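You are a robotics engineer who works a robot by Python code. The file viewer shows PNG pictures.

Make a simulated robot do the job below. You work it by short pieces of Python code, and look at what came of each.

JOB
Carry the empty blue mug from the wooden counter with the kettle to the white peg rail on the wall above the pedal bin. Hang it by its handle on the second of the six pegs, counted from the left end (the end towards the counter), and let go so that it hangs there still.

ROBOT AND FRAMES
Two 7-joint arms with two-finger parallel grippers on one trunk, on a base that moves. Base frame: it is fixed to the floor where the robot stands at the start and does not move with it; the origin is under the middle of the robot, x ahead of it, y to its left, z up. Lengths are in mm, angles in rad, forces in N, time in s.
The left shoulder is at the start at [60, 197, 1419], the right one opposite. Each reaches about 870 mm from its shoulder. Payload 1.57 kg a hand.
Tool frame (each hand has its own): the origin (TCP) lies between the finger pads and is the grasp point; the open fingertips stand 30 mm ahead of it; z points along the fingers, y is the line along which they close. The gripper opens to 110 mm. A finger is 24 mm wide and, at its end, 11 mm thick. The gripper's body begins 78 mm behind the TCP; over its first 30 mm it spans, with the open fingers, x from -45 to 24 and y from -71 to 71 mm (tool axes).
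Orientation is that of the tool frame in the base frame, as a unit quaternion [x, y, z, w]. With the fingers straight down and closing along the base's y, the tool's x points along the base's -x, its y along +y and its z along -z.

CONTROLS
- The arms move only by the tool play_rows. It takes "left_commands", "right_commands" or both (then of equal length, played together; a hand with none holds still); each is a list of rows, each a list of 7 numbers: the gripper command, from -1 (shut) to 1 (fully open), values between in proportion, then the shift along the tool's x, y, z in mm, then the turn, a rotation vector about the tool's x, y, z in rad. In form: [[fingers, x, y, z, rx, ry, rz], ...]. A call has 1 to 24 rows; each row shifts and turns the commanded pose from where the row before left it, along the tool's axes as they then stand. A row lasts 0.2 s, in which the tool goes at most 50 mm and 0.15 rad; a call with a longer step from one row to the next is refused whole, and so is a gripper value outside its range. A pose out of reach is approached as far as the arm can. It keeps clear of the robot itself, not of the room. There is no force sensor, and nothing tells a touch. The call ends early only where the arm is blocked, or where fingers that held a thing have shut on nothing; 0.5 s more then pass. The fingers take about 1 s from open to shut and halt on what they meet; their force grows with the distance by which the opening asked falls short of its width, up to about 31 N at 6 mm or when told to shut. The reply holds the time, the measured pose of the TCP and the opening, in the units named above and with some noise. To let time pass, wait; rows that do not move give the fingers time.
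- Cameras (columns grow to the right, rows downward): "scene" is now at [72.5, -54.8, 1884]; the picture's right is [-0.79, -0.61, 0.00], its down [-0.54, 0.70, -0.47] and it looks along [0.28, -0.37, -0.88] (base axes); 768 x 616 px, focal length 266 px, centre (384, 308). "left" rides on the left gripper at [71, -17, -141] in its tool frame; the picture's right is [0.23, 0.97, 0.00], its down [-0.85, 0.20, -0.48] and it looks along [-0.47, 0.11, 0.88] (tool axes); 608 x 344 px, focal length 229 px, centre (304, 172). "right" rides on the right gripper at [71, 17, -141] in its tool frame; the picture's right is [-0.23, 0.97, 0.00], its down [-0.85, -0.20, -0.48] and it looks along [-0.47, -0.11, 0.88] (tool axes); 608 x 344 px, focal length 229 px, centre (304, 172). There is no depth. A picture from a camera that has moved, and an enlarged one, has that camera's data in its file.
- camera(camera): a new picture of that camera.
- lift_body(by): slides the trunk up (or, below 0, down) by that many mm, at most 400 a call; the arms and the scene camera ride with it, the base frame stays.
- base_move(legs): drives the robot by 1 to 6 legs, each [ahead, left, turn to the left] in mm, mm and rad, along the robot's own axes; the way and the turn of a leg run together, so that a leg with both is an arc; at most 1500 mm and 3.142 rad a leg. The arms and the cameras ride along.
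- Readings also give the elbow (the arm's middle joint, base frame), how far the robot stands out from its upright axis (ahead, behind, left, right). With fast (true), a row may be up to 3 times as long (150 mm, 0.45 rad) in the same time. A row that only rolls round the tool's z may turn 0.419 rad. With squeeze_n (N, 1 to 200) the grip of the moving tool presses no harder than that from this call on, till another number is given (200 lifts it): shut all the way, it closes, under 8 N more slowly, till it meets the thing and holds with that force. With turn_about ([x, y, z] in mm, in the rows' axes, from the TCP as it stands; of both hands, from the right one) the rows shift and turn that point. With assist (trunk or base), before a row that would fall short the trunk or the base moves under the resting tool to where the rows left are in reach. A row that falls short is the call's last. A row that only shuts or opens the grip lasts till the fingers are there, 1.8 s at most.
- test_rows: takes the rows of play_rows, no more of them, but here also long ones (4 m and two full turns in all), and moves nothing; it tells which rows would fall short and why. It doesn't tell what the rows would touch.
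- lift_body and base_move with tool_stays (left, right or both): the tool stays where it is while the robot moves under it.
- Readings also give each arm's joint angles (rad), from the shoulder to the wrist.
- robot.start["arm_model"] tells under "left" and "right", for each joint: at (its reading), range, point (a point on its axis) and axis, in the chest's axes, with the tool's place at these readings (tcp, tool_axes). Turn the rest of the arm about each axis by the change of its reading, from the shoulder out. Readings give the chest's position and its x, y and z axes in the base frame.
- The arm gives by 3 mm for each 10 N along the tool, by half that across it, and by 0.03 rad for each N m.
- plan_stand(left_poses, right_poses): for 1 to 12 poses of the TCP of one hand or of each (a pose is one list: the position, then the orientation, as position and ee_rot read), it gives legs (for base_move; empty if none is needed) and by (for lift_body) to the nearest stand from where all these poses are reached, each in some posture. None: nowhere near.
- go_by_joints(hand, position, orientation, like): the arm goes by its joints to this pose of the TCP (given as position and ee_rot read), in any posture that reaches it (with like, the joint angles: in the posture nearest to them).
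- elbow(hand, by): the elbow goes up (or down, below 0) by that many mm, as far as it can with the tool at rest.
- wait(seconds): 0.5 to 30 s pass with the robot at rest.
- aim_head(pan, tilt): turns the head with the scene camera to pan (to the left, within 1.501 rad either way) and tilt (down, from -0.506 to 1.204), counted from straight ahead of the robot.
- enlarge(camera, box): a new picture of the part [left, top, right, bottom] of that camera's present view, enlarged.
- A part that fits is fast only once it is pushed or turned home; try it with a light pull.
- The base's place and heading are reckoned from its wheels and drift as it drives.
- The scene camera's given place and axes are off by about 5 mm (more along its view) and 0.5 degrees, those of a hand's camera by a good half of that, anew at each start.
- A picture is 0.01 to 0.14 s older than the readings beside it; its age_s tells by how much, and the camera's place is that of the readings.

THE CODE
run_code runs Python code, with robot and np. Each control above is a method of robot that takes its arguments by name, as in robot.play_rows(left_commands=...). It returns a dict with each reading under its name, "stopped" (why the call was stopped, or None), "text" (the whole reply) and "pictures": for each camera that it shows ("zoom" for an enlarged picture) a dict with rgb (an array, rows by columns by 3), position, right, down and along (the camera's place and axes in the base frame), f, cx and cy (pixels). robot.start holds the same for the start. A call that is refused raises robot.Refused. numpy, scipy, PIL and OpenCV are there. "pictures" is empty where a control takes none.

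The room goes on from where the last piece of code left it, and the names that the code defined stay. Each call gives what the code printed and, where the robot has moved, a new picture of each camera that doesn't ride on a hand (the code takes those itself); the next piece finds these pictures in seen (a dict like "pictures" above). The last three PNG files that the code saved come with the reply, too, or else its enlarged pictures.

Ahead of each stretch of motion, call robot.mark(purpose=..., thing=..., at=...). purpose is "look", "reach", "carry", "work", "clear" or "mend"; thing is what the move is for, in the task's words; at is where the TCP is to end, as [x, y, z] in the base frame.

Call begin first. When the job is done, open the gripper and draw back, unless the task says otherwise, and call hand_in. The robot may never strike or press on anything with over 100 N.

Request:
begin()

```text
The code runs in /workdir/runs/start0.
clock: 0.0
left_position: [310.7, -41.5, 1641.3]
left_ee_rot: [0.0, 1.0, 0.001, -0.001]
left_width: 110.1
left_joint angles: [-0.691, 0.136, 0.084, 0.998, -0.012, 2.007, 0.77]
left_elbow: [115.7, 146.2, 1723.8]
right_position: [337.3, -396.5, 1606.2]
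right_ee_rot: [0.0, 1.0, 0.001, -0.001]
right_width: 109.9
right_joint angles: [0.588, 0.056, -0.037, 1.218, 0.002, 1.868, -0.625]
right_elbow: [101.5, -229.0, 1726.8]
trunk travel left (down, up): [-914.0, 76.0]
robot x, y, heading: [-0.5, -3.2, -0.001]
stands out: [388.0, 290.0, 290.0, 468.0]
chest position: [1.7, -2.5, 1418.9]
chest axes: [[1.0, 0.0, -0.0012], [0.0, 1.0, 0.0013], [0.0012, -0.0013, 1.0]]
head pan, tilt: [-0.916, 1.082]
at 0 s; pictures: scene
```

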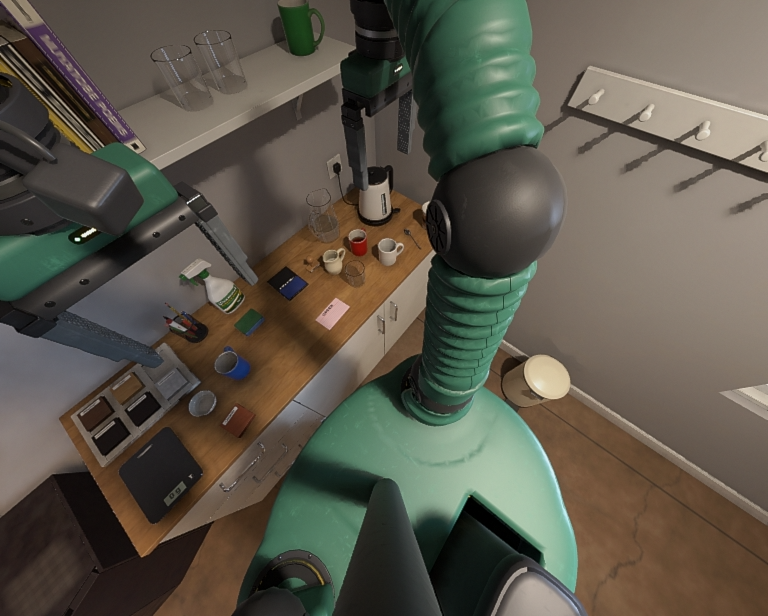

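```python
print(robot.start.keys())
for k,v in robot.start.items():
    if k not in('pictures','text'): print(k,v)
p=robot.start['pictures']['scene']
print({k:v for k,v in p.items() if k!='rgb'})
z1=robot.enlarge(camera='scene',box=[170,310,290,420])
z2=robot.enlarge(camera='scene',box=[555,40,768,230])
print(z1['text'])
```

```text
dict_keys(['stopped', 'text', 'clock', 'left_position', 'left_ee_rot', 'left_width', 'left_joint angles', 'left_elbow', 'right_position', 'right_ee_rot', 'right_width', 'right_joint angles', 'right_elbow', 'trunk travel left (down, up)', 'robot x, y, heading', 'stands out', 'chest position', 'chest axes', 'head pan, tilt', 'pictures', 'arm_model'])
stopped None
clock 0.0
left_position [310.7, -41.5, 1641.3]
left_ee_rot [0.0, 1.0, 0.001, -0.001]
left_width 110.1
left_joint angles [-0.691, 0.136, 0.084, 0.998, -0.012, 2.007, 0.77]
left_elbow [115.7, 146.2, 1723.8]
right_position [337.3, -396.5, 1606.2]
right_ee_rot [0.0, 1.0, 0.001, -0.001]
right_width 109.9
right_joint angles [0.588, 0.056, -0.037, 1.218, 0.002, 1.868, -0.625]
right_elbow [101.5, -229.0, 1726.8]
trunk travel left (down, up) [-914.0, 76.0]
robot x, y, heading [-0.5, -3.2, -0.001]
stands out [388.0, 290.0, 290.0, 468.0]
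chest position [1.7, -2.5, 1418.9]
chest axes [[1.0, 0.0, -0.0012], [0.0, 1.0, 0.0013], [0.0012, -0.0013, 1.0]]
head pan, tilt [-0.916, 1.082]
arm_model {'left': {'at': [-0.69202, 0.13596, 0.0843, 0.99763, -0.01239, 2.008, 0.77021], 'range': [[-2.25147, 2.25147], [-0.31416, 2.70526], [-2.56563, 2.56563], [0.03491, 2.56563], [-2.86234, 2.86234], [-2.00713, 2.00713], [-3.00197, 3.00197]], 'point': [[58.4, 198.9, -99.2], [58.3, 199.0, 0.8], [67.9, 191.1, 93.1], [115.4, 147.9, 303.9], [169.2, 96.4, 378.1], [305.8, -36.2, 467.6], [305.9, -36.3, 397.6]], 'axis': [[-0.0012, 0.0013, 1.0], [0.638, 0.77, -0.0002], [-0.1032, 0.0852, -0.991], [0.7, 0.714, -0.0115], [-0.6496, 0.63, -0.4255], [0.6963, 0.7178, -0.0003], [-0.0015, 0.0018, 1.0]], 'slides': [False, False, False, False, False, False, False], 'tcp': [306.2, -36.6, 224.6], 'tool_axes': [[-1.0, -0.0001, -0.0015], [-0.0001, 1.0, -0.0018], [0.0015, -0.0018, -1.0]]}, 'right': {'at': [0.58853, 0.05637, -0.03752, 1.21754, 0.00209, 1.86715, -0.62465], 'range': [[-2.25147, 2.25147], [-0.31416, 2.70526], [-2.56563, 2.56563], [0.03491, 2.56563], [-2.86234, 2.86234], [-2.00713, 2.00713], [-3.00197, 3.00197]], 'point': [[58.4, -195.5, -98.7], [58.3, -195.3, 1.3], [62.5, -198.1, 94.3], [101.1, -225.4, 309.5], [169.4, -274.6, 372.6], [332.5, -392.2, 434.5], [332.6, -392.4, 364.5]], 'axis': [[0.0012, -0.0013, -1.0], [0.5551, 0.8318, -0.0004], [0.0456, -0.0299, 0.9985], [0.5858, 0.8104, -0.0024], [0.775, -0.5593, 0.2942], [0.5853, 0.8108, -0.0004], [0.0016, -0.0017, -1.0]], 'slides': [False, False, False, False, False, False, False], 'tcp': [332.9, -392.6, 191.5], 'tool_axes': [[-1.0, 0.0006, -0.0016], [0.0006, 1.0, -0.0017], [0.0016, -0.0017, -1.0]]}}
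{'position': array([  72.5,  -54.8, 1884. ]), 'right': array([-7.932e-01, -6.090e-01,  2.000e-04]), 'down': array([-0.5383,  0.701 , -0.4678]), 'along': array([ 0.2848, -0.3712, -0.8838]), 'f': 266.5, 'cx': 384.0, 'cy': 308.0, 'age_s': 0.022}
5.60 times; it has an f, cx and cy of its own
at 0 s; pictures: 002_zoom.png, 003_zoom.png
```

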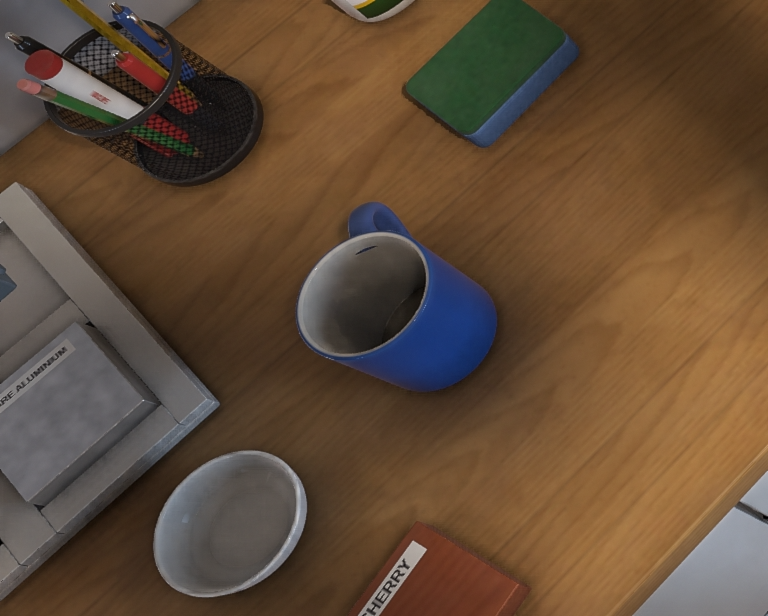

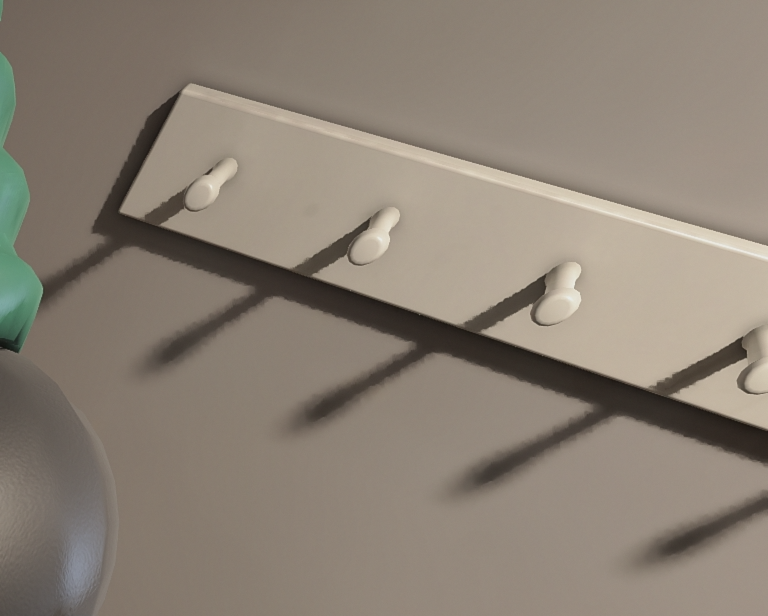

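```python
from PIL import Image
import pickle
S0=robot.start['pictures']['scene']
Zm=z1['pictures']['zoom']; Zr=z2['pictures']['zoom']
L0=robot.camera(camera='left')['pictures']['left']
R0=robot.camera(camera='right')['pictures']['right']
def save(p,name,s=1):
    im=Image.fromarray(p['rgb'] if isinstance(p,dict) else p)
    if s!=1: im=im.resize((int(im.width*s),int(im.height*s)),Image.LANCZOS)
    im.save(name)
save(L0,'L0.png',2);save(R0,'R0.png',2)
def ray(p,u,v):
    d=np.array(p['along'])+np.array(p['right'])*(u-p['cx'])/p['f']+np.array(p['down'])*(v-p['cy'])/p['f']
    return np.array(p['position'],float),d/np.linalg.norm(d)
def proj(p,X):
    X=np.asarray(X,float)-np.array(p['position'])
    z=X@np.array(p['along'])
    return np.stack([p['cx']+p['f']*(X@np.array(p['right']))/z,p['cy']+p['f']*(X@np.array(p['down']))/z],-1)
def atplane(p,u,v,ax,val):
    o,d=ray(p,u,v); return o+d*(val-o[ax])/d[ax]
def tri(*rs):
    A=np.zeros((3,3));b=np.zeros(3)
    for o,d in rs:
        M=np.eye(3)-np.outer(d,d);A+=M;b+=M@o
    X=np.linalg.solve(A,b)
    return X,[float(np.linalg.norm(np.cross(X-o,d))) for o,d in rs]
np.set_printoptions(precision=3,suppress=True)
for p in (L0,R0,Zm,Zr): print({k:v for k,v in p.items() if k!='rgb'})
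```

```text
{'position': array([ 239.2,  -56.9, 1782.2]), 'right': array([-0.228,  0.974, -0.   ]), 'down': array([0.855, 0.2  , 0.478]), 'along': array([ 0.465,  0.109, -0.878]), 'f': 229.2, 'cx': 304.0, 'cy': 172.0, 'age_s': 0.046}
{'position': array([ 263. , -380.9, 1748.7]), 'right': array([0.228, 0.974, 0.001]), 'down': array([ 0.856, -0.201,  0.477]), 'along': array([ 0.465, -0.108, -0.879]), 'f': 229.2, 'cx': 304.0, 'cy': 172.0, 'age_s': 0.038}
{'position': array([  72.5,  -54.8, 1884. ]), 'right': array([-0.793, -0.609,  0.   ]), 'down': array([-0.538,  0.701, -0.468]), 'along': array([ 0.285, -0.371, -0.884]), 'f': 1492.4, 'cx': 1246.4, 'cy': -11.2, 'age_s': 0.022}
{'position': array([  72.5,  -54.8, 1884. ]), 'right': array([-0.793, -0.609,  0.   ]), 'down': array([-0.538,  0.701, -0.468]), 'along': array([ 0.285, -0.371, -0.884]), 'f': 864.0, 'cx': -477.0, 'cy': 868.9, 'age_s': 0.022}
at 0 s; pictures: L0.png, R0.png
```

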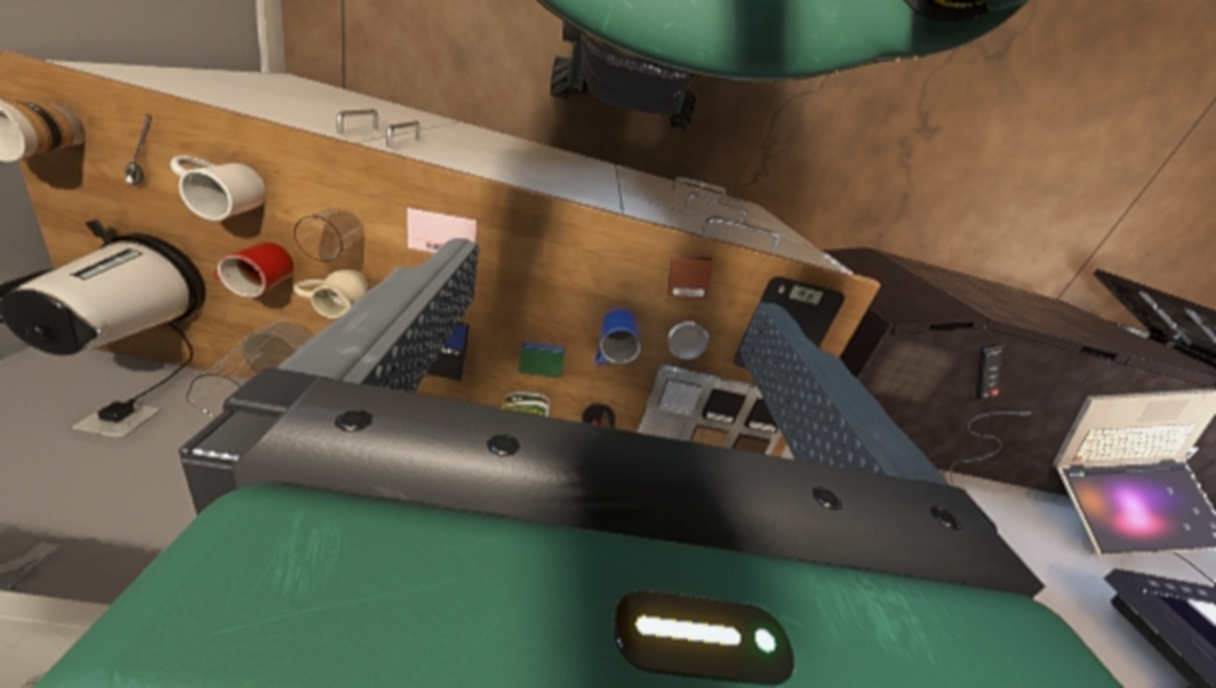

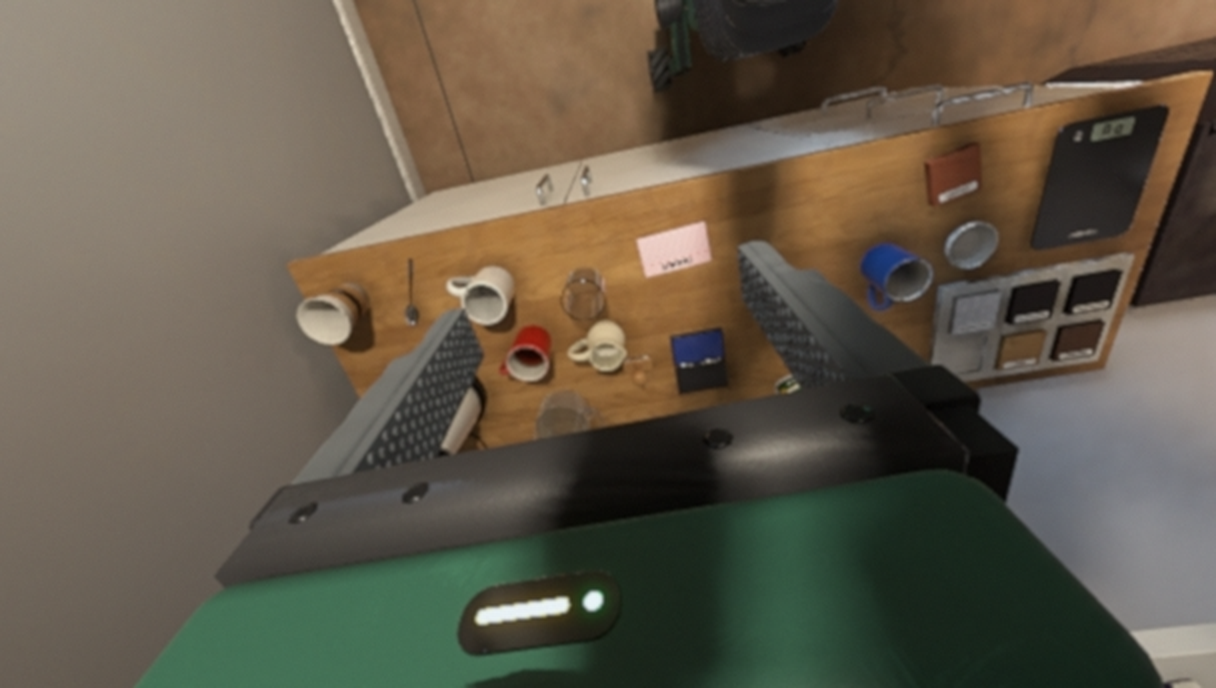

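```python
ZL=robot.enlarge(camera='left',box=[270,135,370,195])['pictures']['zoom']
ZR=robot.enlarge(camera='right',box=[405,105,505,165])['pictures']['zoom']
ZS=robot.enlarge(camera='scene',box=[200,335,270,391])['pictures']['zoom']
for p,n in ((ZL,'ZL'),(ZR,'ZR'),(ZS,'ZS')):
    print(p['rgb'].shape,p['f'],p['cx'],p['cy'])
save(ZL,'ZL.png',2);save(ZR,'ZR.png',2);save(ZS,'ZS.png',1)
```

```text
(344, 608, 3) 1314.2 212.3 212.1
(344, 608, 3) 1314.2 -561.7 384.1
(616, 768, 3) 2923.8 2018.7 -295.4
at 0 s; pictures: ZL.png, ZR.png, ZS.png
```

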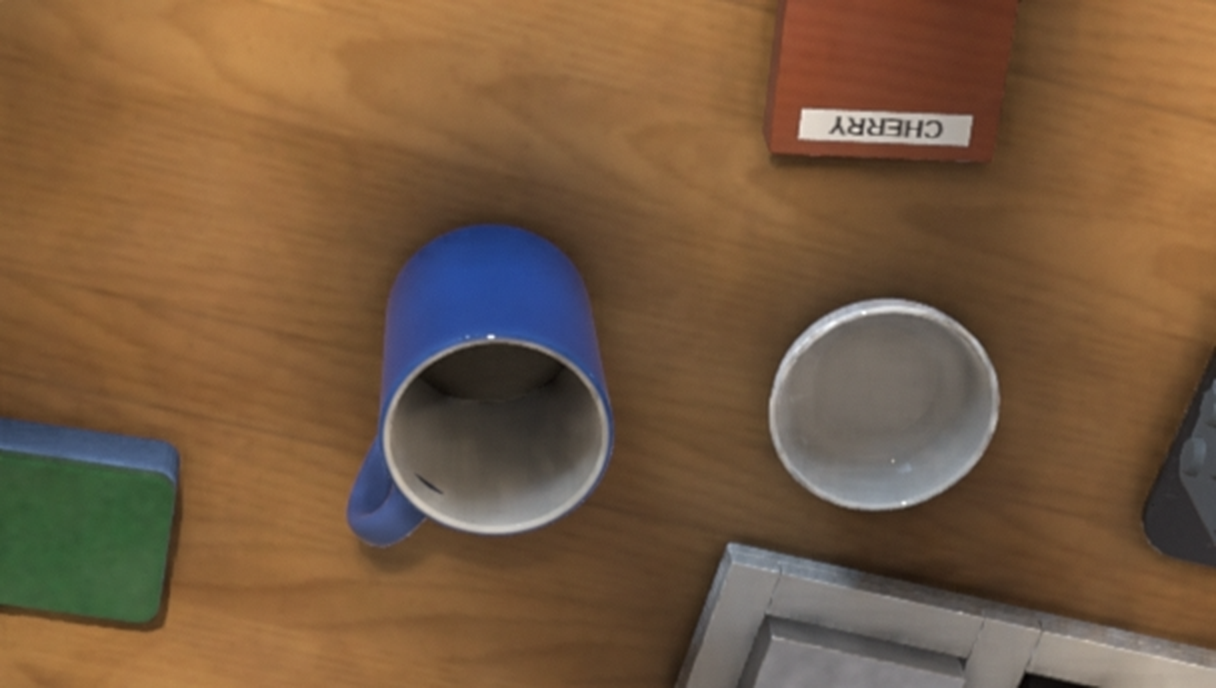

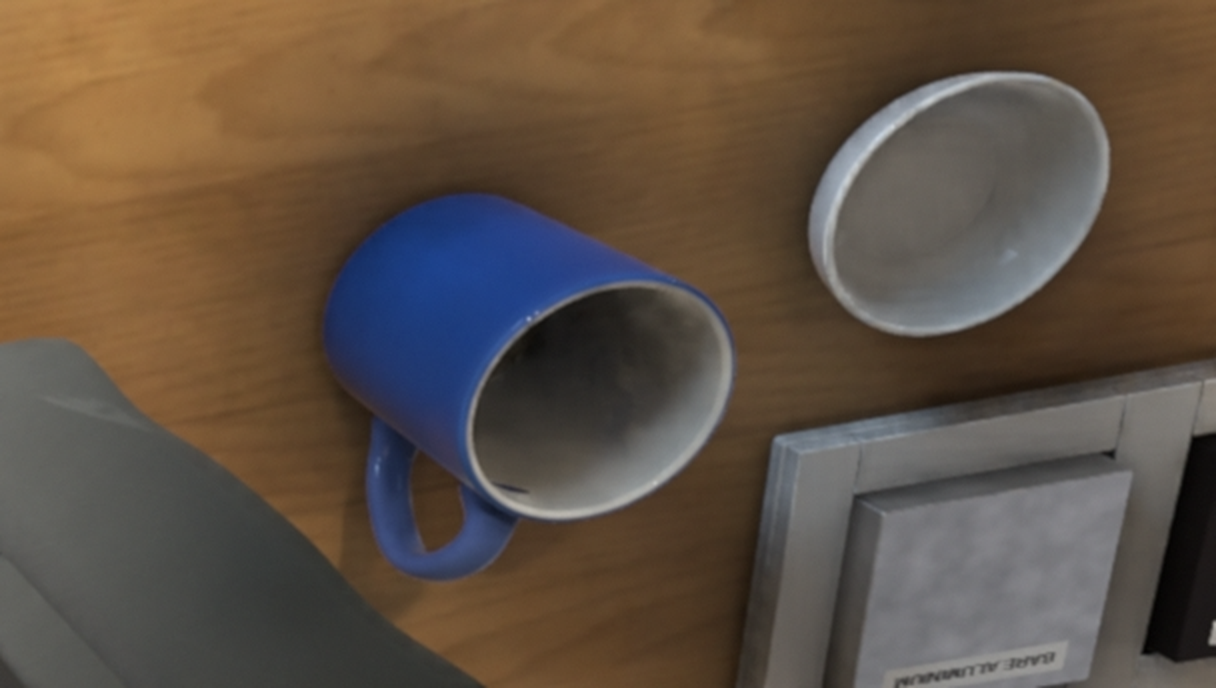

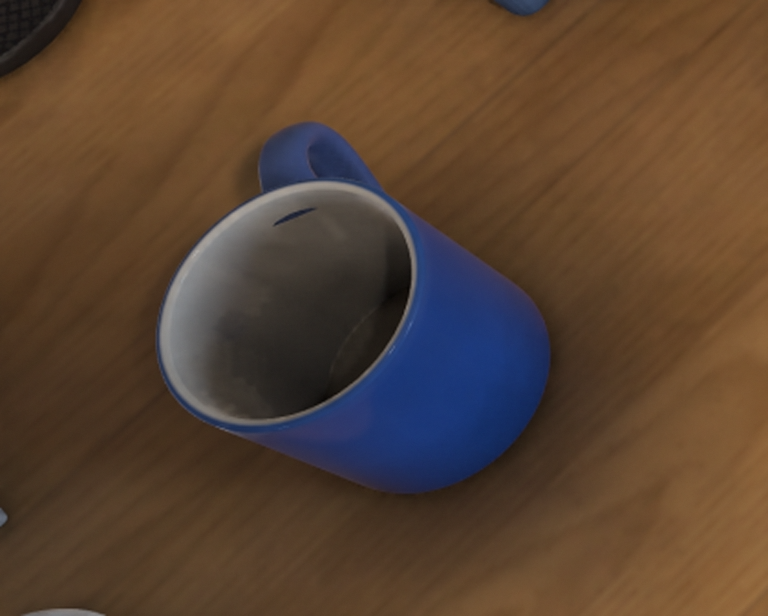

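```python
from scipy.optimize import least_squares
from scipy.spatial.transform import Rotation as Rot, Slerp
import cv2
# rim centres
print('rim',tri(ray(ZL,498/2,436/2),ray(ZR,601/2,401/2),ray(ZS,288,304)))
print('mark',tri(ray(ZL,430/2,484/2),ray(ZR,510/2,488/2),ray(ZS,295,216)))
print('mark LR',tri(ray(ZL,430/2,484/2),ray(ZR,510/2,488/2)))
print('tray corner',tri(ray(ZL,728/2,544/2),ray(ZR,776/2,437/2),ray(Zm,218,403)))
print('counter corner L',tri(ray(L0,878/2,283/2),ray(R0,1210/2,73/2),ray(S0,141,556)))
print('pink',tri(ray(L0,407/2,208/2),ray(R0,637/2,238/2),ray(S0,350,307)))
```

```text
rim (array([658.008,  66.392, 992.225]), [1.6485842831442474, 1.1335341510268422, 0.5273852279732614])
mark (array([689.825,  49.485, 977.431]), [1.6123801434125469, 0.9097379975277097, 0.8152817320118165])
mark LR (array([690.92 ,  50.608, 974.94 ]), [1.1448419752964543, 1.1448419752966665])
tray corner (array([733.744, 180.809, 899.653]), [2.0811610070646016, 1.3117544924598112, 0.8238499591325585])
counter corner L (array([449.243, 565.765, 896.449]), [7.3439567384745885, 3.5578000514858115, 5.012793108824931])
pink (array([ 503.795, -381.489,  906.799]), [2.571730084071696, 1.2039258232602794, 1.9852844161240315])
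at 0 s; pictures: none, as the robot has not moved
```

```python
def bluemask(p):
    a=p['rgb'].astype(float)
    a=cv2.GaussianBlur(a,(0,0),0.7)
    m=((a[...,2]>a[...,0]*1.12+3)).astype(np.uint8)
    return m
for p,pts,s in ((ZL,[(382,430),(614,432),(492,335),(500,537)],2),(ZR,[(465,440),(738,360),(640,277),(555,523)],2),(ZS,[(156,340),(421,270),(325,178),(255,432)],1)):
    P=np.array([atplane(p,u/s,v/s,2,992) for u,v in pts])
    r=least_squares(lambda x:np.hypot(P[:,0]-x[0],P[:,1]-x[1])-x[2],[658,66,40]); print(r.x,r.fun)
from PIL import ImageDraw
def overlay(p,curves,name,s=2):
    im=Image.fromarray(p['rgb']).resize((int(p['rgb'].shape[1]*s),int(p['rgb'].shape[0]*s)),Image.LANCZOS)
    d=ImageDraw.Draw(im)
    for c,col in curves:
        uv=proj(p,c)*s
        d.line([tuple(x) for x in uv],fill=col,width=1)
    im.save(name); return im
th=np.linspace(0,2*np.pi,73)
def circ(c,r,a=np.array([1,0,0.]),b=np.array([0,1,0.])): return np.array(c)+r*(np.outer(np.cos(th),a)+np.outer(np.sin(th),b))
for z in (960,950,940):
  print(z,atplane(ZL,360/2,538/2,2,z),atplane(ZR,400/2,572/2,2,z),atplane(ZS,290,127,2,z))
```

```text
[657.076  66.759  39.728] [ 0.127  0.122 -0.133 -0.116]
[660.024  66.587  39.702] [ 0.027  0.026 -0.027 -0.026]
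[658.878  65.719  40.067] [-0.301 -0.305  0.298  0.309]
960 [725.859  32.86  960.   ] [723.172  25.892 960.   ] [728.974  32.74  960.   ]
950 [731.778  33.951 950.   ] [729.007  31.05  950.   ] [736.078  33.687 950.   ]
940 [737.697  35.043 940.   ] [734.842  36.207 940.   ] [743.183  34.634 940.   ]
at 0 s; pictures: none, as the robot has not moved
```

```python
mc=np.array([658.5,66.4]); ha=np.radians(-27)
hd=np.array([np.cos(ha),np.sin(ha),0]); hn=np.array([-np.sin(ha),np.cos(ha),0])
def rect(p,O,a,b,ar,br,s=6,grid=10):
    A,B=np.meshgrid(np.arange(ar[0],ar[1],1/s),np.arange(br[1],br[0],-1/s))
    X=np.array(O)+A[...,None]*np.array(a)+B[...,None]*np.array(b)
    uv=proj(p,X).astype(np.float32)
    im=cv2.remap(p['rgb'],uv[...,0]-0.5,uv[...,1]-0.5,cv2.INTER_CUBIC)
    im=Image.fromarray(im);d=ImageDraw.Draw(im,'RGBA')
    for g in np.arange(np.ceil(ar[0]/grid)*grid,ar[1],grid):
        d.line([((g-ar[0])*s,0),((g-ar[0])*s,im.height)],fill=(255,255,0,70)); d.text(((g-ar[0])*s+2,2),str(int(g)),fill=(255,255,255,255))
    for g in np.arange(np.ceil(br[0]/grid)*grid,br[1],grid):
        d.line([(0,(br[1]-g)*s),(im.width,(br[1]-g)*s)],fill=(255,255,0,70)); d.text((2,(br[1]-g)*s-11),str(int(g)),fill=(255,255,255,255))
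    return im
rect(ZR,[660,66.6,0],hd,[0,0,1],(-20,110),(870,1020)).save('a.png')
overlay(ZR,[(circ([660,66.6,992],40),'red'),(circ([660,66.6,900],40),'yellow')],'b.png')
overlay(ZS,[(circ([658.9,65.7,992],40),'red'),(circ([658.9,65.7,900],40),'yellow')],'c.png',1)
```

```text
at 0 s; pictures: a.png, b.png, c.png
```

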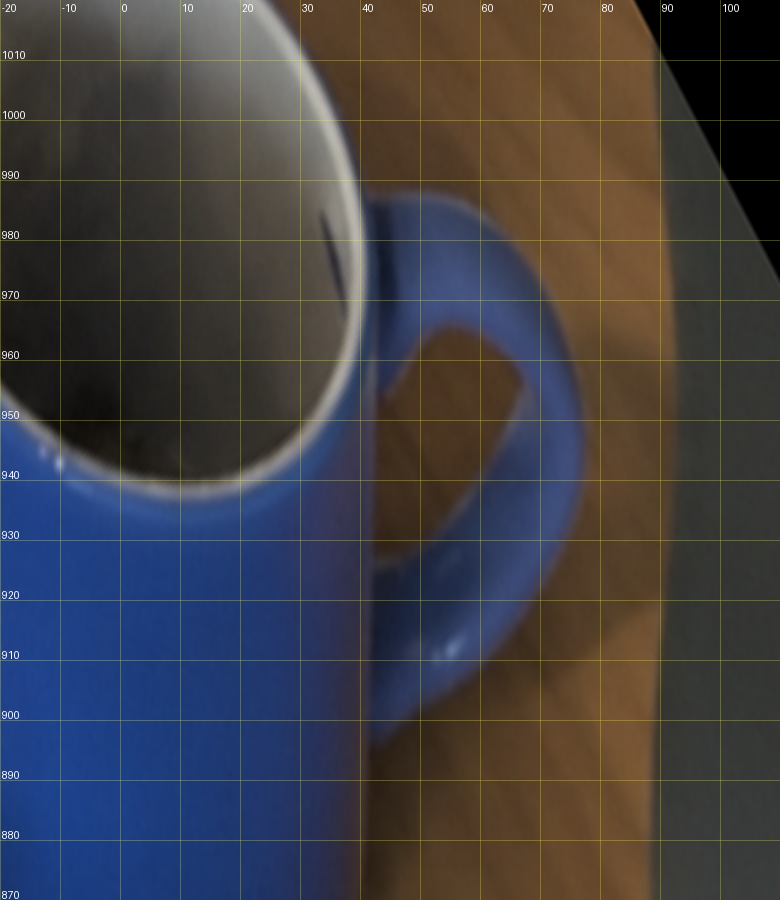

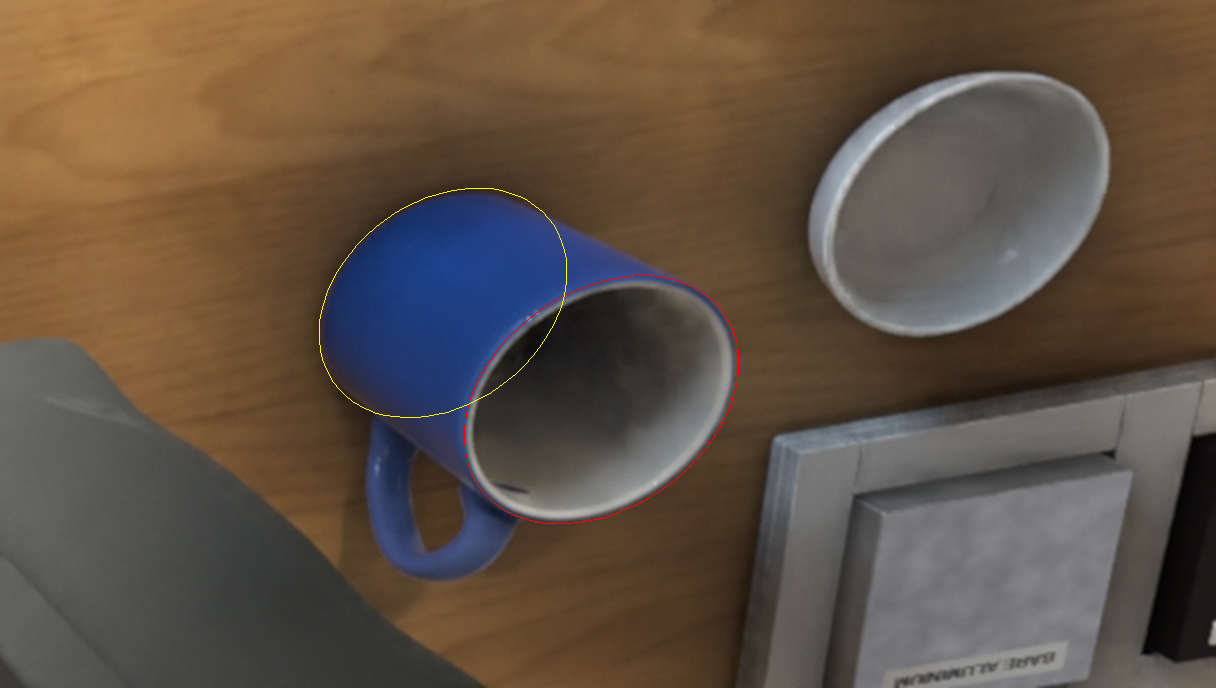

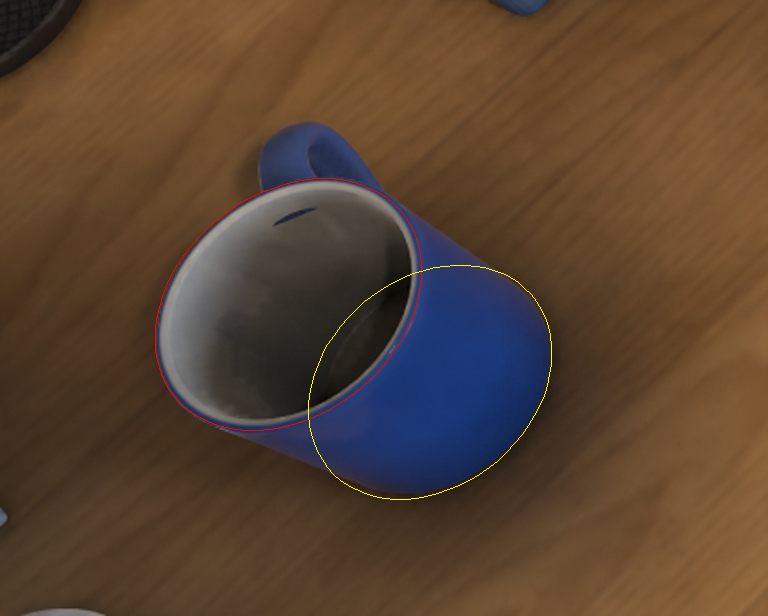

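```python
ZF=robot.enlarge(camera='scene',box=[480,320,768,560])['pictures']['zoom']
ZP=robot.enlarge(camera='scene',box=[625,92,673,131])['pictures']['zoom']
ZK=robot.enlarge(camera='scene',box=[290,100,460,260])['pictures']['zoom']
print(atplane(S0,580,402,2,0),atplane(S0,760,534,2,0),atplane(R0,424/2,194/2,2,0),atplane(R0,354/2,0,2,0))
print(atplane(R0,289/2,263/2,2,900),atplane(R0,1210/2,73/2,2,900),atplane(R0,1105/2,368/2,2,900))
```

```text
[ -805.017 -1082.156     0.   ] [-1827.069  -990.685     0.   ] [  421.136 -1112.619     0.   ] [ -165.496 -1083.218     0.   ]
[  399.775 -1041.545   900.   ] [452.097 562.616 900.   ] [1016.197  551.86   900.   ]
at 0 s; pictures: 009_zoom.png, 010_zoom.png, 011_zoom.png
```

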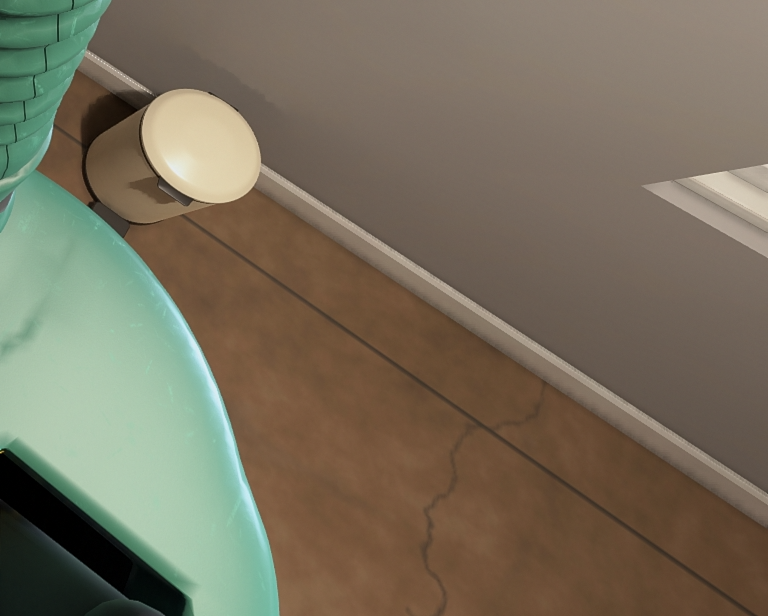

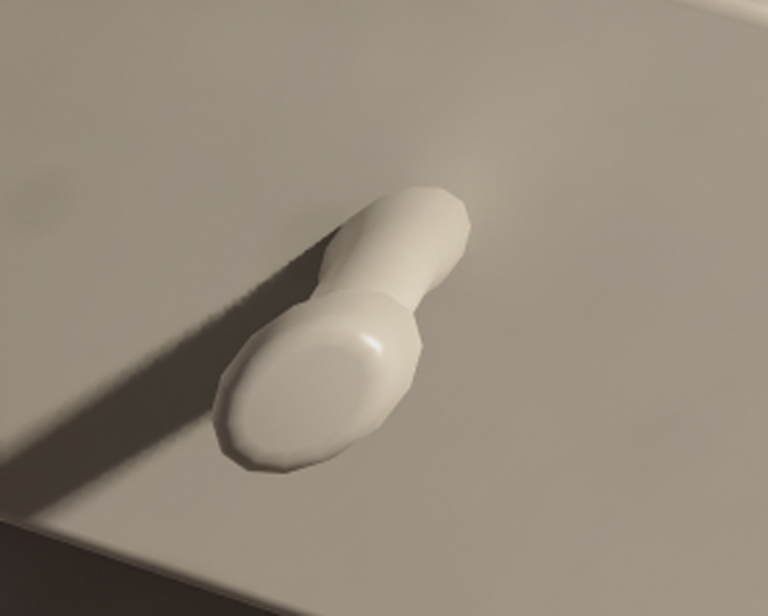

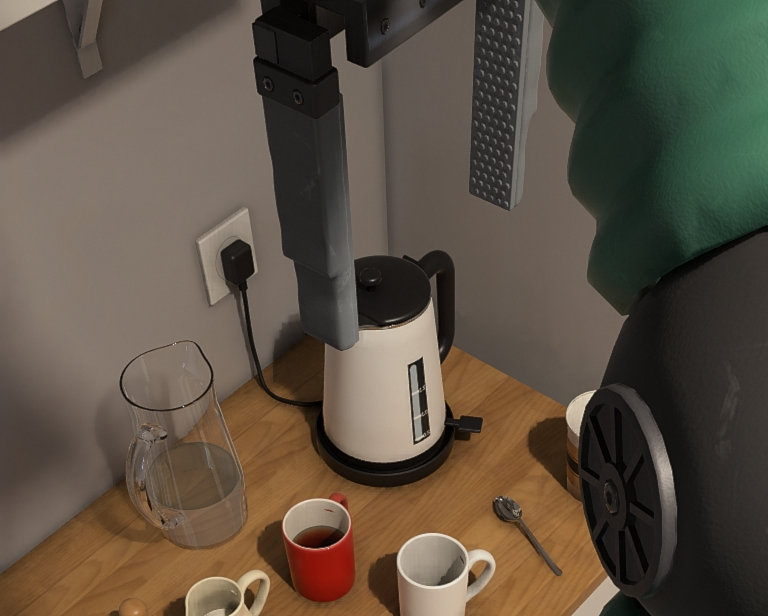

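```python
for uv in ((256,187),(545,379),(767,528)): print('floor',atplane(ZF,*uv,2,0))
for uv in ((185,216),(480,425),(755,615)): print('joint',atplane(ZF,*uv,2,0))
def atpl(p,u,v,P0,n):
    o,d=ray(p,u,v); return o+d*((np.array(P0)-o)@n)/(d@n)
wn=np.array([0.033,1,0]);wn/=np.linalg.norm(wn)
W0=np.array([0,-1115,0])
for uv in ((229,166),(388,217),(567,273)): print('pegbase',atpl(Zr,*uv,W0+18*wn,wn))
for uv in ((182,93),(119,212),(767,430),(767,262)): print('board',atpl(Zr,*uv,W0+18*wn,wn))
for L in (50,65,80):
  for uv in ((198,197),(365,250),(553,309)): print('pegtip',L,atpl(Zr,*uv,W0+(18+L)*wn,wn))
for uv in ((86,165),(130,222),(95,205),(125,235)): print('bin',atplane(ZF,*uv,2,0))
for z in(250,300,350):print(atplane(ZF,200,146,2,z))
print('shelf',[atplane(S0,u,v,0,1020) for u,v in ((298,120),(300,38))])
```

```text
floor [ -722.641 -1094.132     0.   ]
floor [-1420.097 -1074.943    -0.   ]
floor [-1857.754 -1059.777     0.   ]
joint [-601.109 -908.164    0.   ]
joint [-1319.043  -882.557    -0.   ]
joint [-1848.637  -872.701     0.   ]
pegbase [  126.728 -1101.172  1518.229]
pegbase [    1.286 -1097.033  1517.699]
pegbase [ -124.851 -1092.87   1517.919]
board [  189.286 -1103.237  1552.31 ]
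board [  188.808 -1103.221  1465.989]
board [ -303.153 -1086.986  1468.412]
board [ -212.483 -1089.978  1553.95 ]
pegtip 50 [  132.436 -1051.333  1511.869]
pegtip 50 [    3.089 -1047.065  1512.95 ]
pegtip 50 [ -126.161 -1042.8    1514.387]
pegtip 65 [  131.531 -1036.295  1517.485]
pegtip 65 [    4.136 -1032.091  1518.549]
pegtip 65 [ -123.163 -1027.89   1519.964]
pegtip 80 [  130.627 -1021.257  1523.101]
pegtip 80 [    5.184 -1017.118  1524.149]
pegtip 80 [ -120.165 -1012.981  1525.542]
bin [-337.324 -870.968    0.   ]
bin [-493.176 -806.556   -0.   ]
bin [-402.167 -790.141    0.   ]
bin [-496.292 -768.852    0.   ]
[-478.257 -968.609  250.   ]
[-461.404 -940.647  300.   ]
[-444.551 -912.685  350.   ]
shelf [array([1020.   , -743.613, 1313.899]), array([1020.   , -834.996, 1524.433])]
at 0 s; pictures: none, as the robot has not moved
```

```python
ZP1=robot.enlarge(camera='scene',box=[556,56,636,120])['pictures']['zoom']
ZP3=robot.enlarge(camera='scene',box=[676,108,732,153])['pictures']['zoom']
ZPs=robot.enlarge(camera='scene',box=[610,90,730,186])['pictures']['zoom']
```

```text
at 0 s; pictures: 012_zoom.png, 013_zoom.png, 014_zoom.png
```

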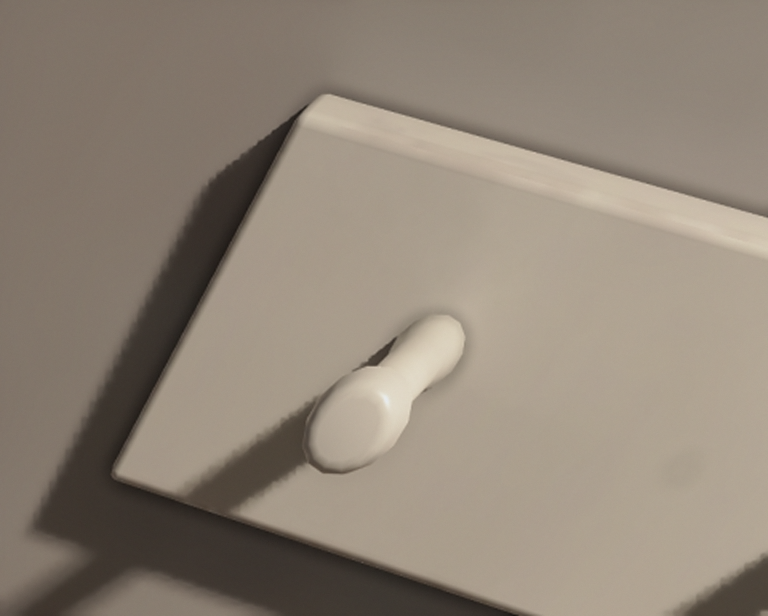

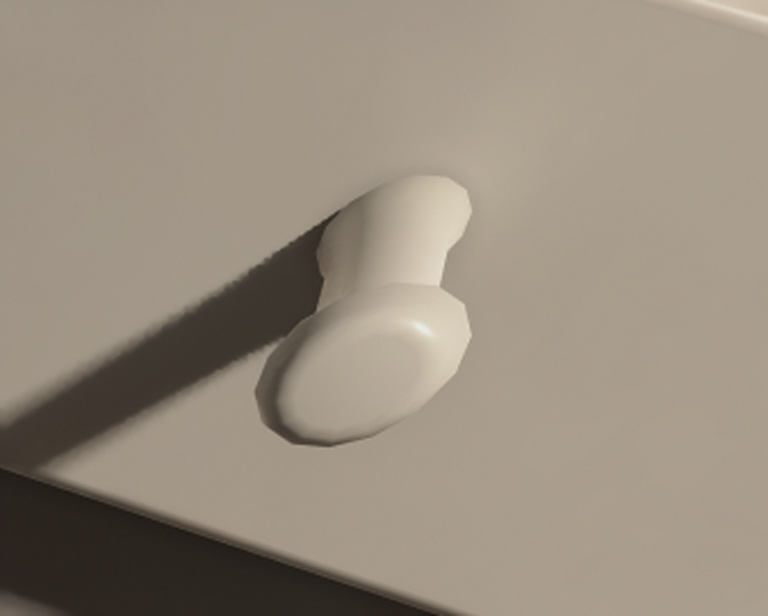

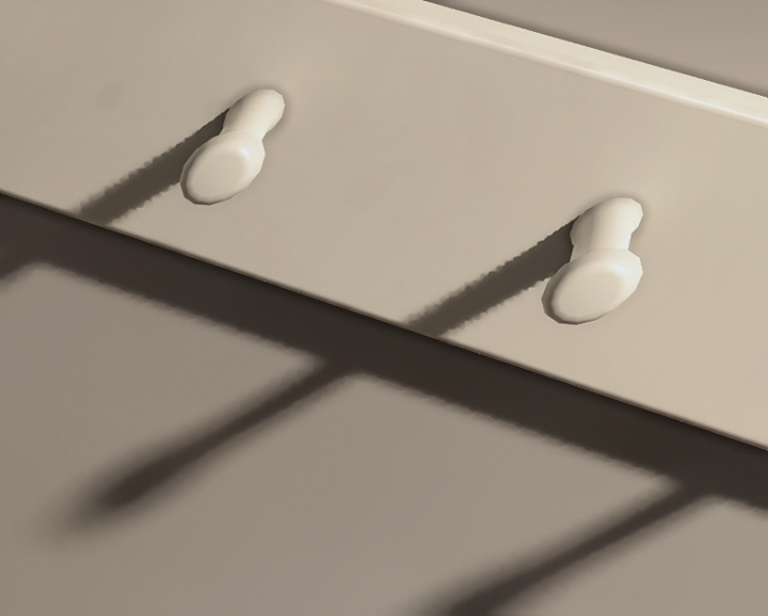

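```python
wa=np.array([-wn[1],wn[0],0])  # to the right as seen facing the wall
ZP4=robot.enlarge(camera='scene',box=[712,128,768,173])['pictures']['zoom']
ims=[]
for p,c in ((ZP1,-126),(ZP,0),(ZP3,126)):
    ims.append(rect(p,W0+18*wn,wa,[0,0,1],(c-25,c+35),(1470,1570),s=7,grid=5))
im=Image.new('RGB',(sum(i.width for i in ims),ims[0].height))
x=0
for i in ims: im.paste(i,(x,0));x+=i.width
im.save('a.png')
```

```text
at 0 s; pictures: a.png
```

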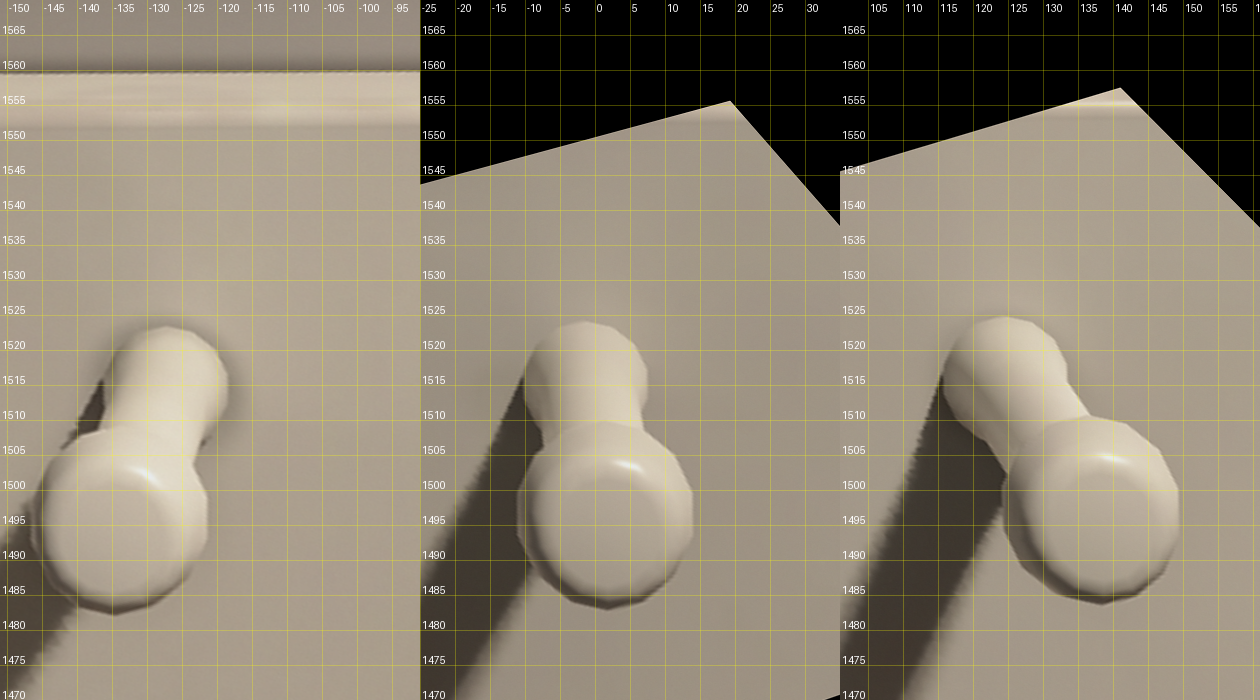

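```python
AM=robot.start['arm_model']
def fk(hand,q):
    m=AM[hand];R=np.eye(3);t=np.zeros(3);pts=[]
    for i in range(7):
        p=np.array(m['point'][i]);ax=np.array(m['axis'][i]);ax=ax/np.linalg.norm(ax)
        pts.append(R@p+t)
        Ri=Rot.from_rotvec(ax*(q[i]-m['at'][i])).as_matrix()
        t=t+R@(p-Ri@p);R=R@Ri
    return R@np.array(m['tcp'])+t,R@np.array(m['tool_axes']).T,np.array(pts)
def ik(hand,P,R,q0,w=2.0):
    rg=np.array(AM[hand]['range'])
    def f(q):
        p,r,_=fk(hand,q)
        return np.r_[p-P,300*Rot.from_matrix(r@R.T).as_rotvec(),w*(q-q0)]
    s=least_squares(f,np.clip(q0,rg[:,0]+1e-3,rg[:,1]-1e-3),bounds=(rg[:,0],rg[:,1]))
    return s.x,np.linalg.norm(s.fun[:6])
Rz=lambda a:Rot.from_rotvec([0,0,a]).as_matrix()
up=np.array([0,0,1.])
head=np.radians(5);pit=np.radians(22)
zt=np.array([np.cos(head)*np.cos(pit),np.sin(head)*np.cos(pit),-np.sin(pit)])
xt=np.array([np.cos(head)*np.sin(pit),np.sin(head)*np.sin(pit),np.cos(pit)])
Rup=np.c_[xt,np.cross(zt,xt),zt]; Rdn=np.c_[-xt,-np.cross(zt,xt),zt]
Pg=np.array([658.5,66.4,945])-15*zt
Rs=Rot.from_quat(robot.start['left_ee_rot']).as_matrix()
print(Rs)
for R in (Rup,Rdn): print(Rot.from_matrix(Rs.T@R).as_rotvec(),Rot.from_matrix(Rs.T@R).magnitude())
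```

```text
[[-1.     0.    -0.002]
 [-0.     1.     0.002]
 [ 0.002  0.002 -1.   ]]
[-1.718  0.072  2.541] 3.0680858525234234
[-0.05  -1.188 -0.078] 1.1915515687272482
at 0 s; pictures: none, as the robot has not moved
```

```python
def graspR(head,pit):
    zt=np.array([np.cos(head)*np.cos(pit),np.sin(head)*np.cos(pit),-np.sin(pit)])
    xt=-np.array([np.cos(head)*np.sin(pit),np.sin(head)*np.sin(pit),np.cos(pit)])
    return np.c_[xt,np.cross(zt,xt),zt]
Rg=graspR(np.radians(5),np.radians(35))
Mc=np.array([658.5,66.4,945]); Pg=Mc-15*Rg[:,2]
Rm=np.c_[hd,hn,up]   # mug axes h,n,a
Rmt=Rg.T@Rm; pmt=Rg.T@(Mc-Pg)
def hangRm(out,tilt=np.radians(12),pegup=np.radians(7)):
    n=-(out*np.cos(pegup)+up*np.sin(pegup)); h0=up*np.cos(pegup)-out*np.sin(pegup); a0=np.cross(h0,n)
    h=h0*np.cos(tilt)-a0*np.sin(tilt); return np.c_[h,n,np.cross(h,n)]
def sim(hand,q,poses,N=12,verbose=True):
    p0,r0,_=fk(hand,q)
    for P,R in poses:
        sl=Slerp([0,1],Rot.from_matrix([r0,R]));mx=0
        for s in np.linspace(0,1,N+1)[1:]:
            q,e=ik(hand,p0+(P-p0)*s,sl(s).as_matrix(),q);mx=max(mx,e)
        p0,r0=P,R
        if verbose: print(' ',q,'err',round(mx,1),round(e,1),'elbow',fk(hand,q)[2][3].round(),'wrist',fk(hand,q)[2][5].round())
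    return q
for hand,yo in (('left',0),('right',0)):
  for dz in (300,400):
    ch=np.array([0,0,1419-dz])
    Rh=hangRm(np.array([-1,0,0.])); hole=np.array([600,yo,1521]); Mh=hole-Rh[:,0]*54
    Rt=Rh@Rmt.T; Pt=Mh-Rt@pmt
    print(hand,dz,Pt,Rt[:,2],Rot.from_matrix(Rg.T@Rt).magnitude())
    sim(hand,np.array(robot.start[hand+'_joint angles']),[(Pg-100*Rg[:,2]-ch,Rg),(Pg-ch,Rg),(Pg+[-60,0,200]-ch,Rg),(Pt-[100,0,0]-ch,Rt),(Pt-ch,Rt),(Pt-110*Rt[:,2]-ch,Rt)])
```

```text
left 300 [ 586.076   21.809 1461.026] [ 0.499 -0.705  0.503] 1.6420707017616216
  [-0.499  0.394 -0.027  2.188 -2.146  0.539  2.572] err 0.1 0.0 elbow [192. 127. 274.] wrist [366.  41.  31.]
  [-0.39   0.69  -0.025  1.898 -2.305  0.497  2.657] err 0.0 0.0 elbow [267. 114. 218.] wrist [448.  48. -26.]
  [-0.508  0.145 -0.085  1.97  -1.26   0.427  1.552] err 0.0 0.0 elbow [129. 163. 303.] wrist [388.  48. 174.]
  [-0.009 -0.082  0.01   2.073 -0.806 -1.304  1.663] err 0.4 0.0 elbow [ 68. 199. 313.] wrist [365. 193. 220.]
  [-0.008  0.228  0.008  1.703 -0.823 -1.265  1.71 ] err 0.0 0.0 elbow [163. 198. 295.] wrist [465. 193. 220.]
  [ 0.122  0.147 -0.085  2.001 -0.906 -1.561  1.679] err 0.0 0.0 elbow [137. 212. 303.] wrist [410. 271. 164.]
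left 400 [ 586.076   21.809 1461.026] [ 0.499 -0.705  0.503] 1.6420707017616216
  [-0.573  0.166 -0.107  2.099 -1.563  0.436  1.919] err 0.0 0.0 elbow [132. 156. 301.] wrist [366.  41. 131.]
  [-0.482  0.468 -0.137  1.874 -1.828  0.335  2.161] err 0.0 0.0 elbow [212. 124. 262.] wrist [448.  48.  74.]
  [-0.377  0.059  0.056  1.74  -0.799  0.607  1.015] err 0.0 0.0 elbow [107. 178. 309.] wrist [388.  48. 274.]
  [-1.041 -0.216 -0.861  1.794  2.159  0.939 -1.344] err 0.2 0.0 elbow [ 59. 251. 309.] wrist [365. 193. 320.]
  [-0.78   0.309 -0.995  1.419  2.4    1.222 -1.011] err 0.0 0.0 elbow [159. 141. 291.] wrist [465. 193. 320.]
  [-0.794  0.097 -1.058  1.781  2.256  1.425 -1.166] err 0.0 0.0 elbow [113. 187. 308.] wrist [410. 271. 264.]
right 300 [ 586.076   21.809 1461.026] [ 0.499 -0.705  0.503] 1.6420707017616216
  [-0.154  0.565  0.6    2.022 -2.032  0.746  2.24 ] err 0.1 0.0 elbow [ 244. -146.  248.] wrist [366.  41.  31.]
  [-0.176  0.851  0.516  1.711 -2.139  0.697  2.178] err 0.0 0.0 elbow [ 305. -133.  183.] wrist [448.  48. -26.]
  [-0.069  0.347  0.689  1.784 -1.412  0.655  1.572] err 0.0 0.0 elbow [ 187. -163.  284.] wrist [388.  48. 174.]
  [-0.735  0.531  0.26   1.272 -2.188  1.999  0.781] err 0.0 0.0 elbow [190. -63. 252.] wrist [365. 193. 220.]
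  [-0.682  0.834  0.206  0.746 -2.258  1.748  0.669] err 0.0 0.0 elbow [250. -30. 184.] wrist [465. 193. 220.]
  [-0.851  0.951  0.206  0.707 -2.272  1.927  0.652] err 0.0 0.0 elbow [233.  15. 153.] wrist [410. 271. 164.]
right 400 [ 586.076   21.809 1461.026] [ 0.499 -0.705  0.503] 1.6420707017616216
  [-0.086  0.343  0.668  1.939 -1.612  0.638  1.829] err 0.1 0.0 elbow [ 186. -162.  285.] wrist [366.  41. 131.]
  [-0.13   0.647  0.582  1.688 -1.791  0.633  1.844] err 0.0 0.0 elbow [ 265. -148.  231.] wrist [448.  48.  74.]
  [ 0.044  0.287  0.843  1.552 -1.084  0.795  1.165] err 0.0 0.0 elbow [ 169. -173.  293.] wrist [388.  48. 274.]
  [-0.753  0.558  0.29   0.906 -2.31   1.818  0.476] err 0.0 0.0 elbow [192. -56. 247.] wrist [365. 193. 320.]
  [-0.726  0.944  0.266  0.228 -2.355  1.475  0.339] err 17.3 17.3 elbow [255.  -8. 156.] wrist [451. 179. 309.]
  [-0.881  1.04   0.357  0.228 -2.505  1.669  0.324] err 16.4 12.7 elbow [230.  32. 130.] wrist [401. 259. 258.]
at 0 s; pictures: none, as the robot has not moved
```

```python
robot.mark(purpose='look',thing='blue mug',at=robot.start['left_position'])
r=robot.aim_head(pan=0.0,tilt=0.4)
print(r['text'])
S1=robot.camera(camera='scene')['pictures']['scene']
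print({k:v for k,v in S1.items() if k!='rgb'})
u,v=proj(S1,[665,60,950]);print(u,v)
ZS1=robot.enlarge(camera='scene',box=[int(u-35),int(v-28),int(u+35),int(v+28)])['pictures']['zoom']
overlay(ZS1,[(circ([658.5,66.4,992],40),'red'),(circ([658.5,66.4,900],40),'yellow'),(np.array([Mc+up*32+hd*40,Mc+hd*77]),'lime')],'c.png',1)
```

```text
clock: 1.6
left_position: [311.2, -41.7, 1641.0]
left_ee_rot: [0.0, 1.0, 0.002, -0.001]
left_width: 110.1
left_joint angles: [-0.691, 0.138, 0.084, 0.995, -0.012, 2.009, 0.77]
left_elbow: [119.7, 144.6, 1722.4]
right_position: [337.8, -396.5, 1606.5]
right_ee_rot: [0.0, 1.0, 0.001, -0.001]
right_width: 109.9
right_joint angles: [0.588, 0.059, -0.037, 1.213, 0.002, 1.871, -0.625]
right_elbow: [105.2, -228.1, 1728.9]
trunk travel left (down, up): [-914.0, 76.0]
robot x, y, heading: [-0.5, -3.2, -0.001]
stands out: [389.0, 290.0, 290.0, 468.0]
chest position: [1.8, -2.4, 1418.9]
chest axes: [[1.0, 0.0, -0.0013], [0.0, 1.0, 0.0013], [0.0013, -0.0013, 1.0]]
head pan, tilt: [0.0, 0.4]
{'position': array([ 128.4,   -2.6, 1941.5]), 'right': array([-0.001, -1.   , -0.001]), 'down': array([-0.39 ,  0.002, -0.921]), 'along': array([ 0.921, -0.   , -0.39 ]), 'f': 266.5, 'cx': 384.0, 'cy': 308.0, 'age_s': 0.03}
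365.3158597969143 521.0475601408684
at 2 s; pictures: scene, c.png
```

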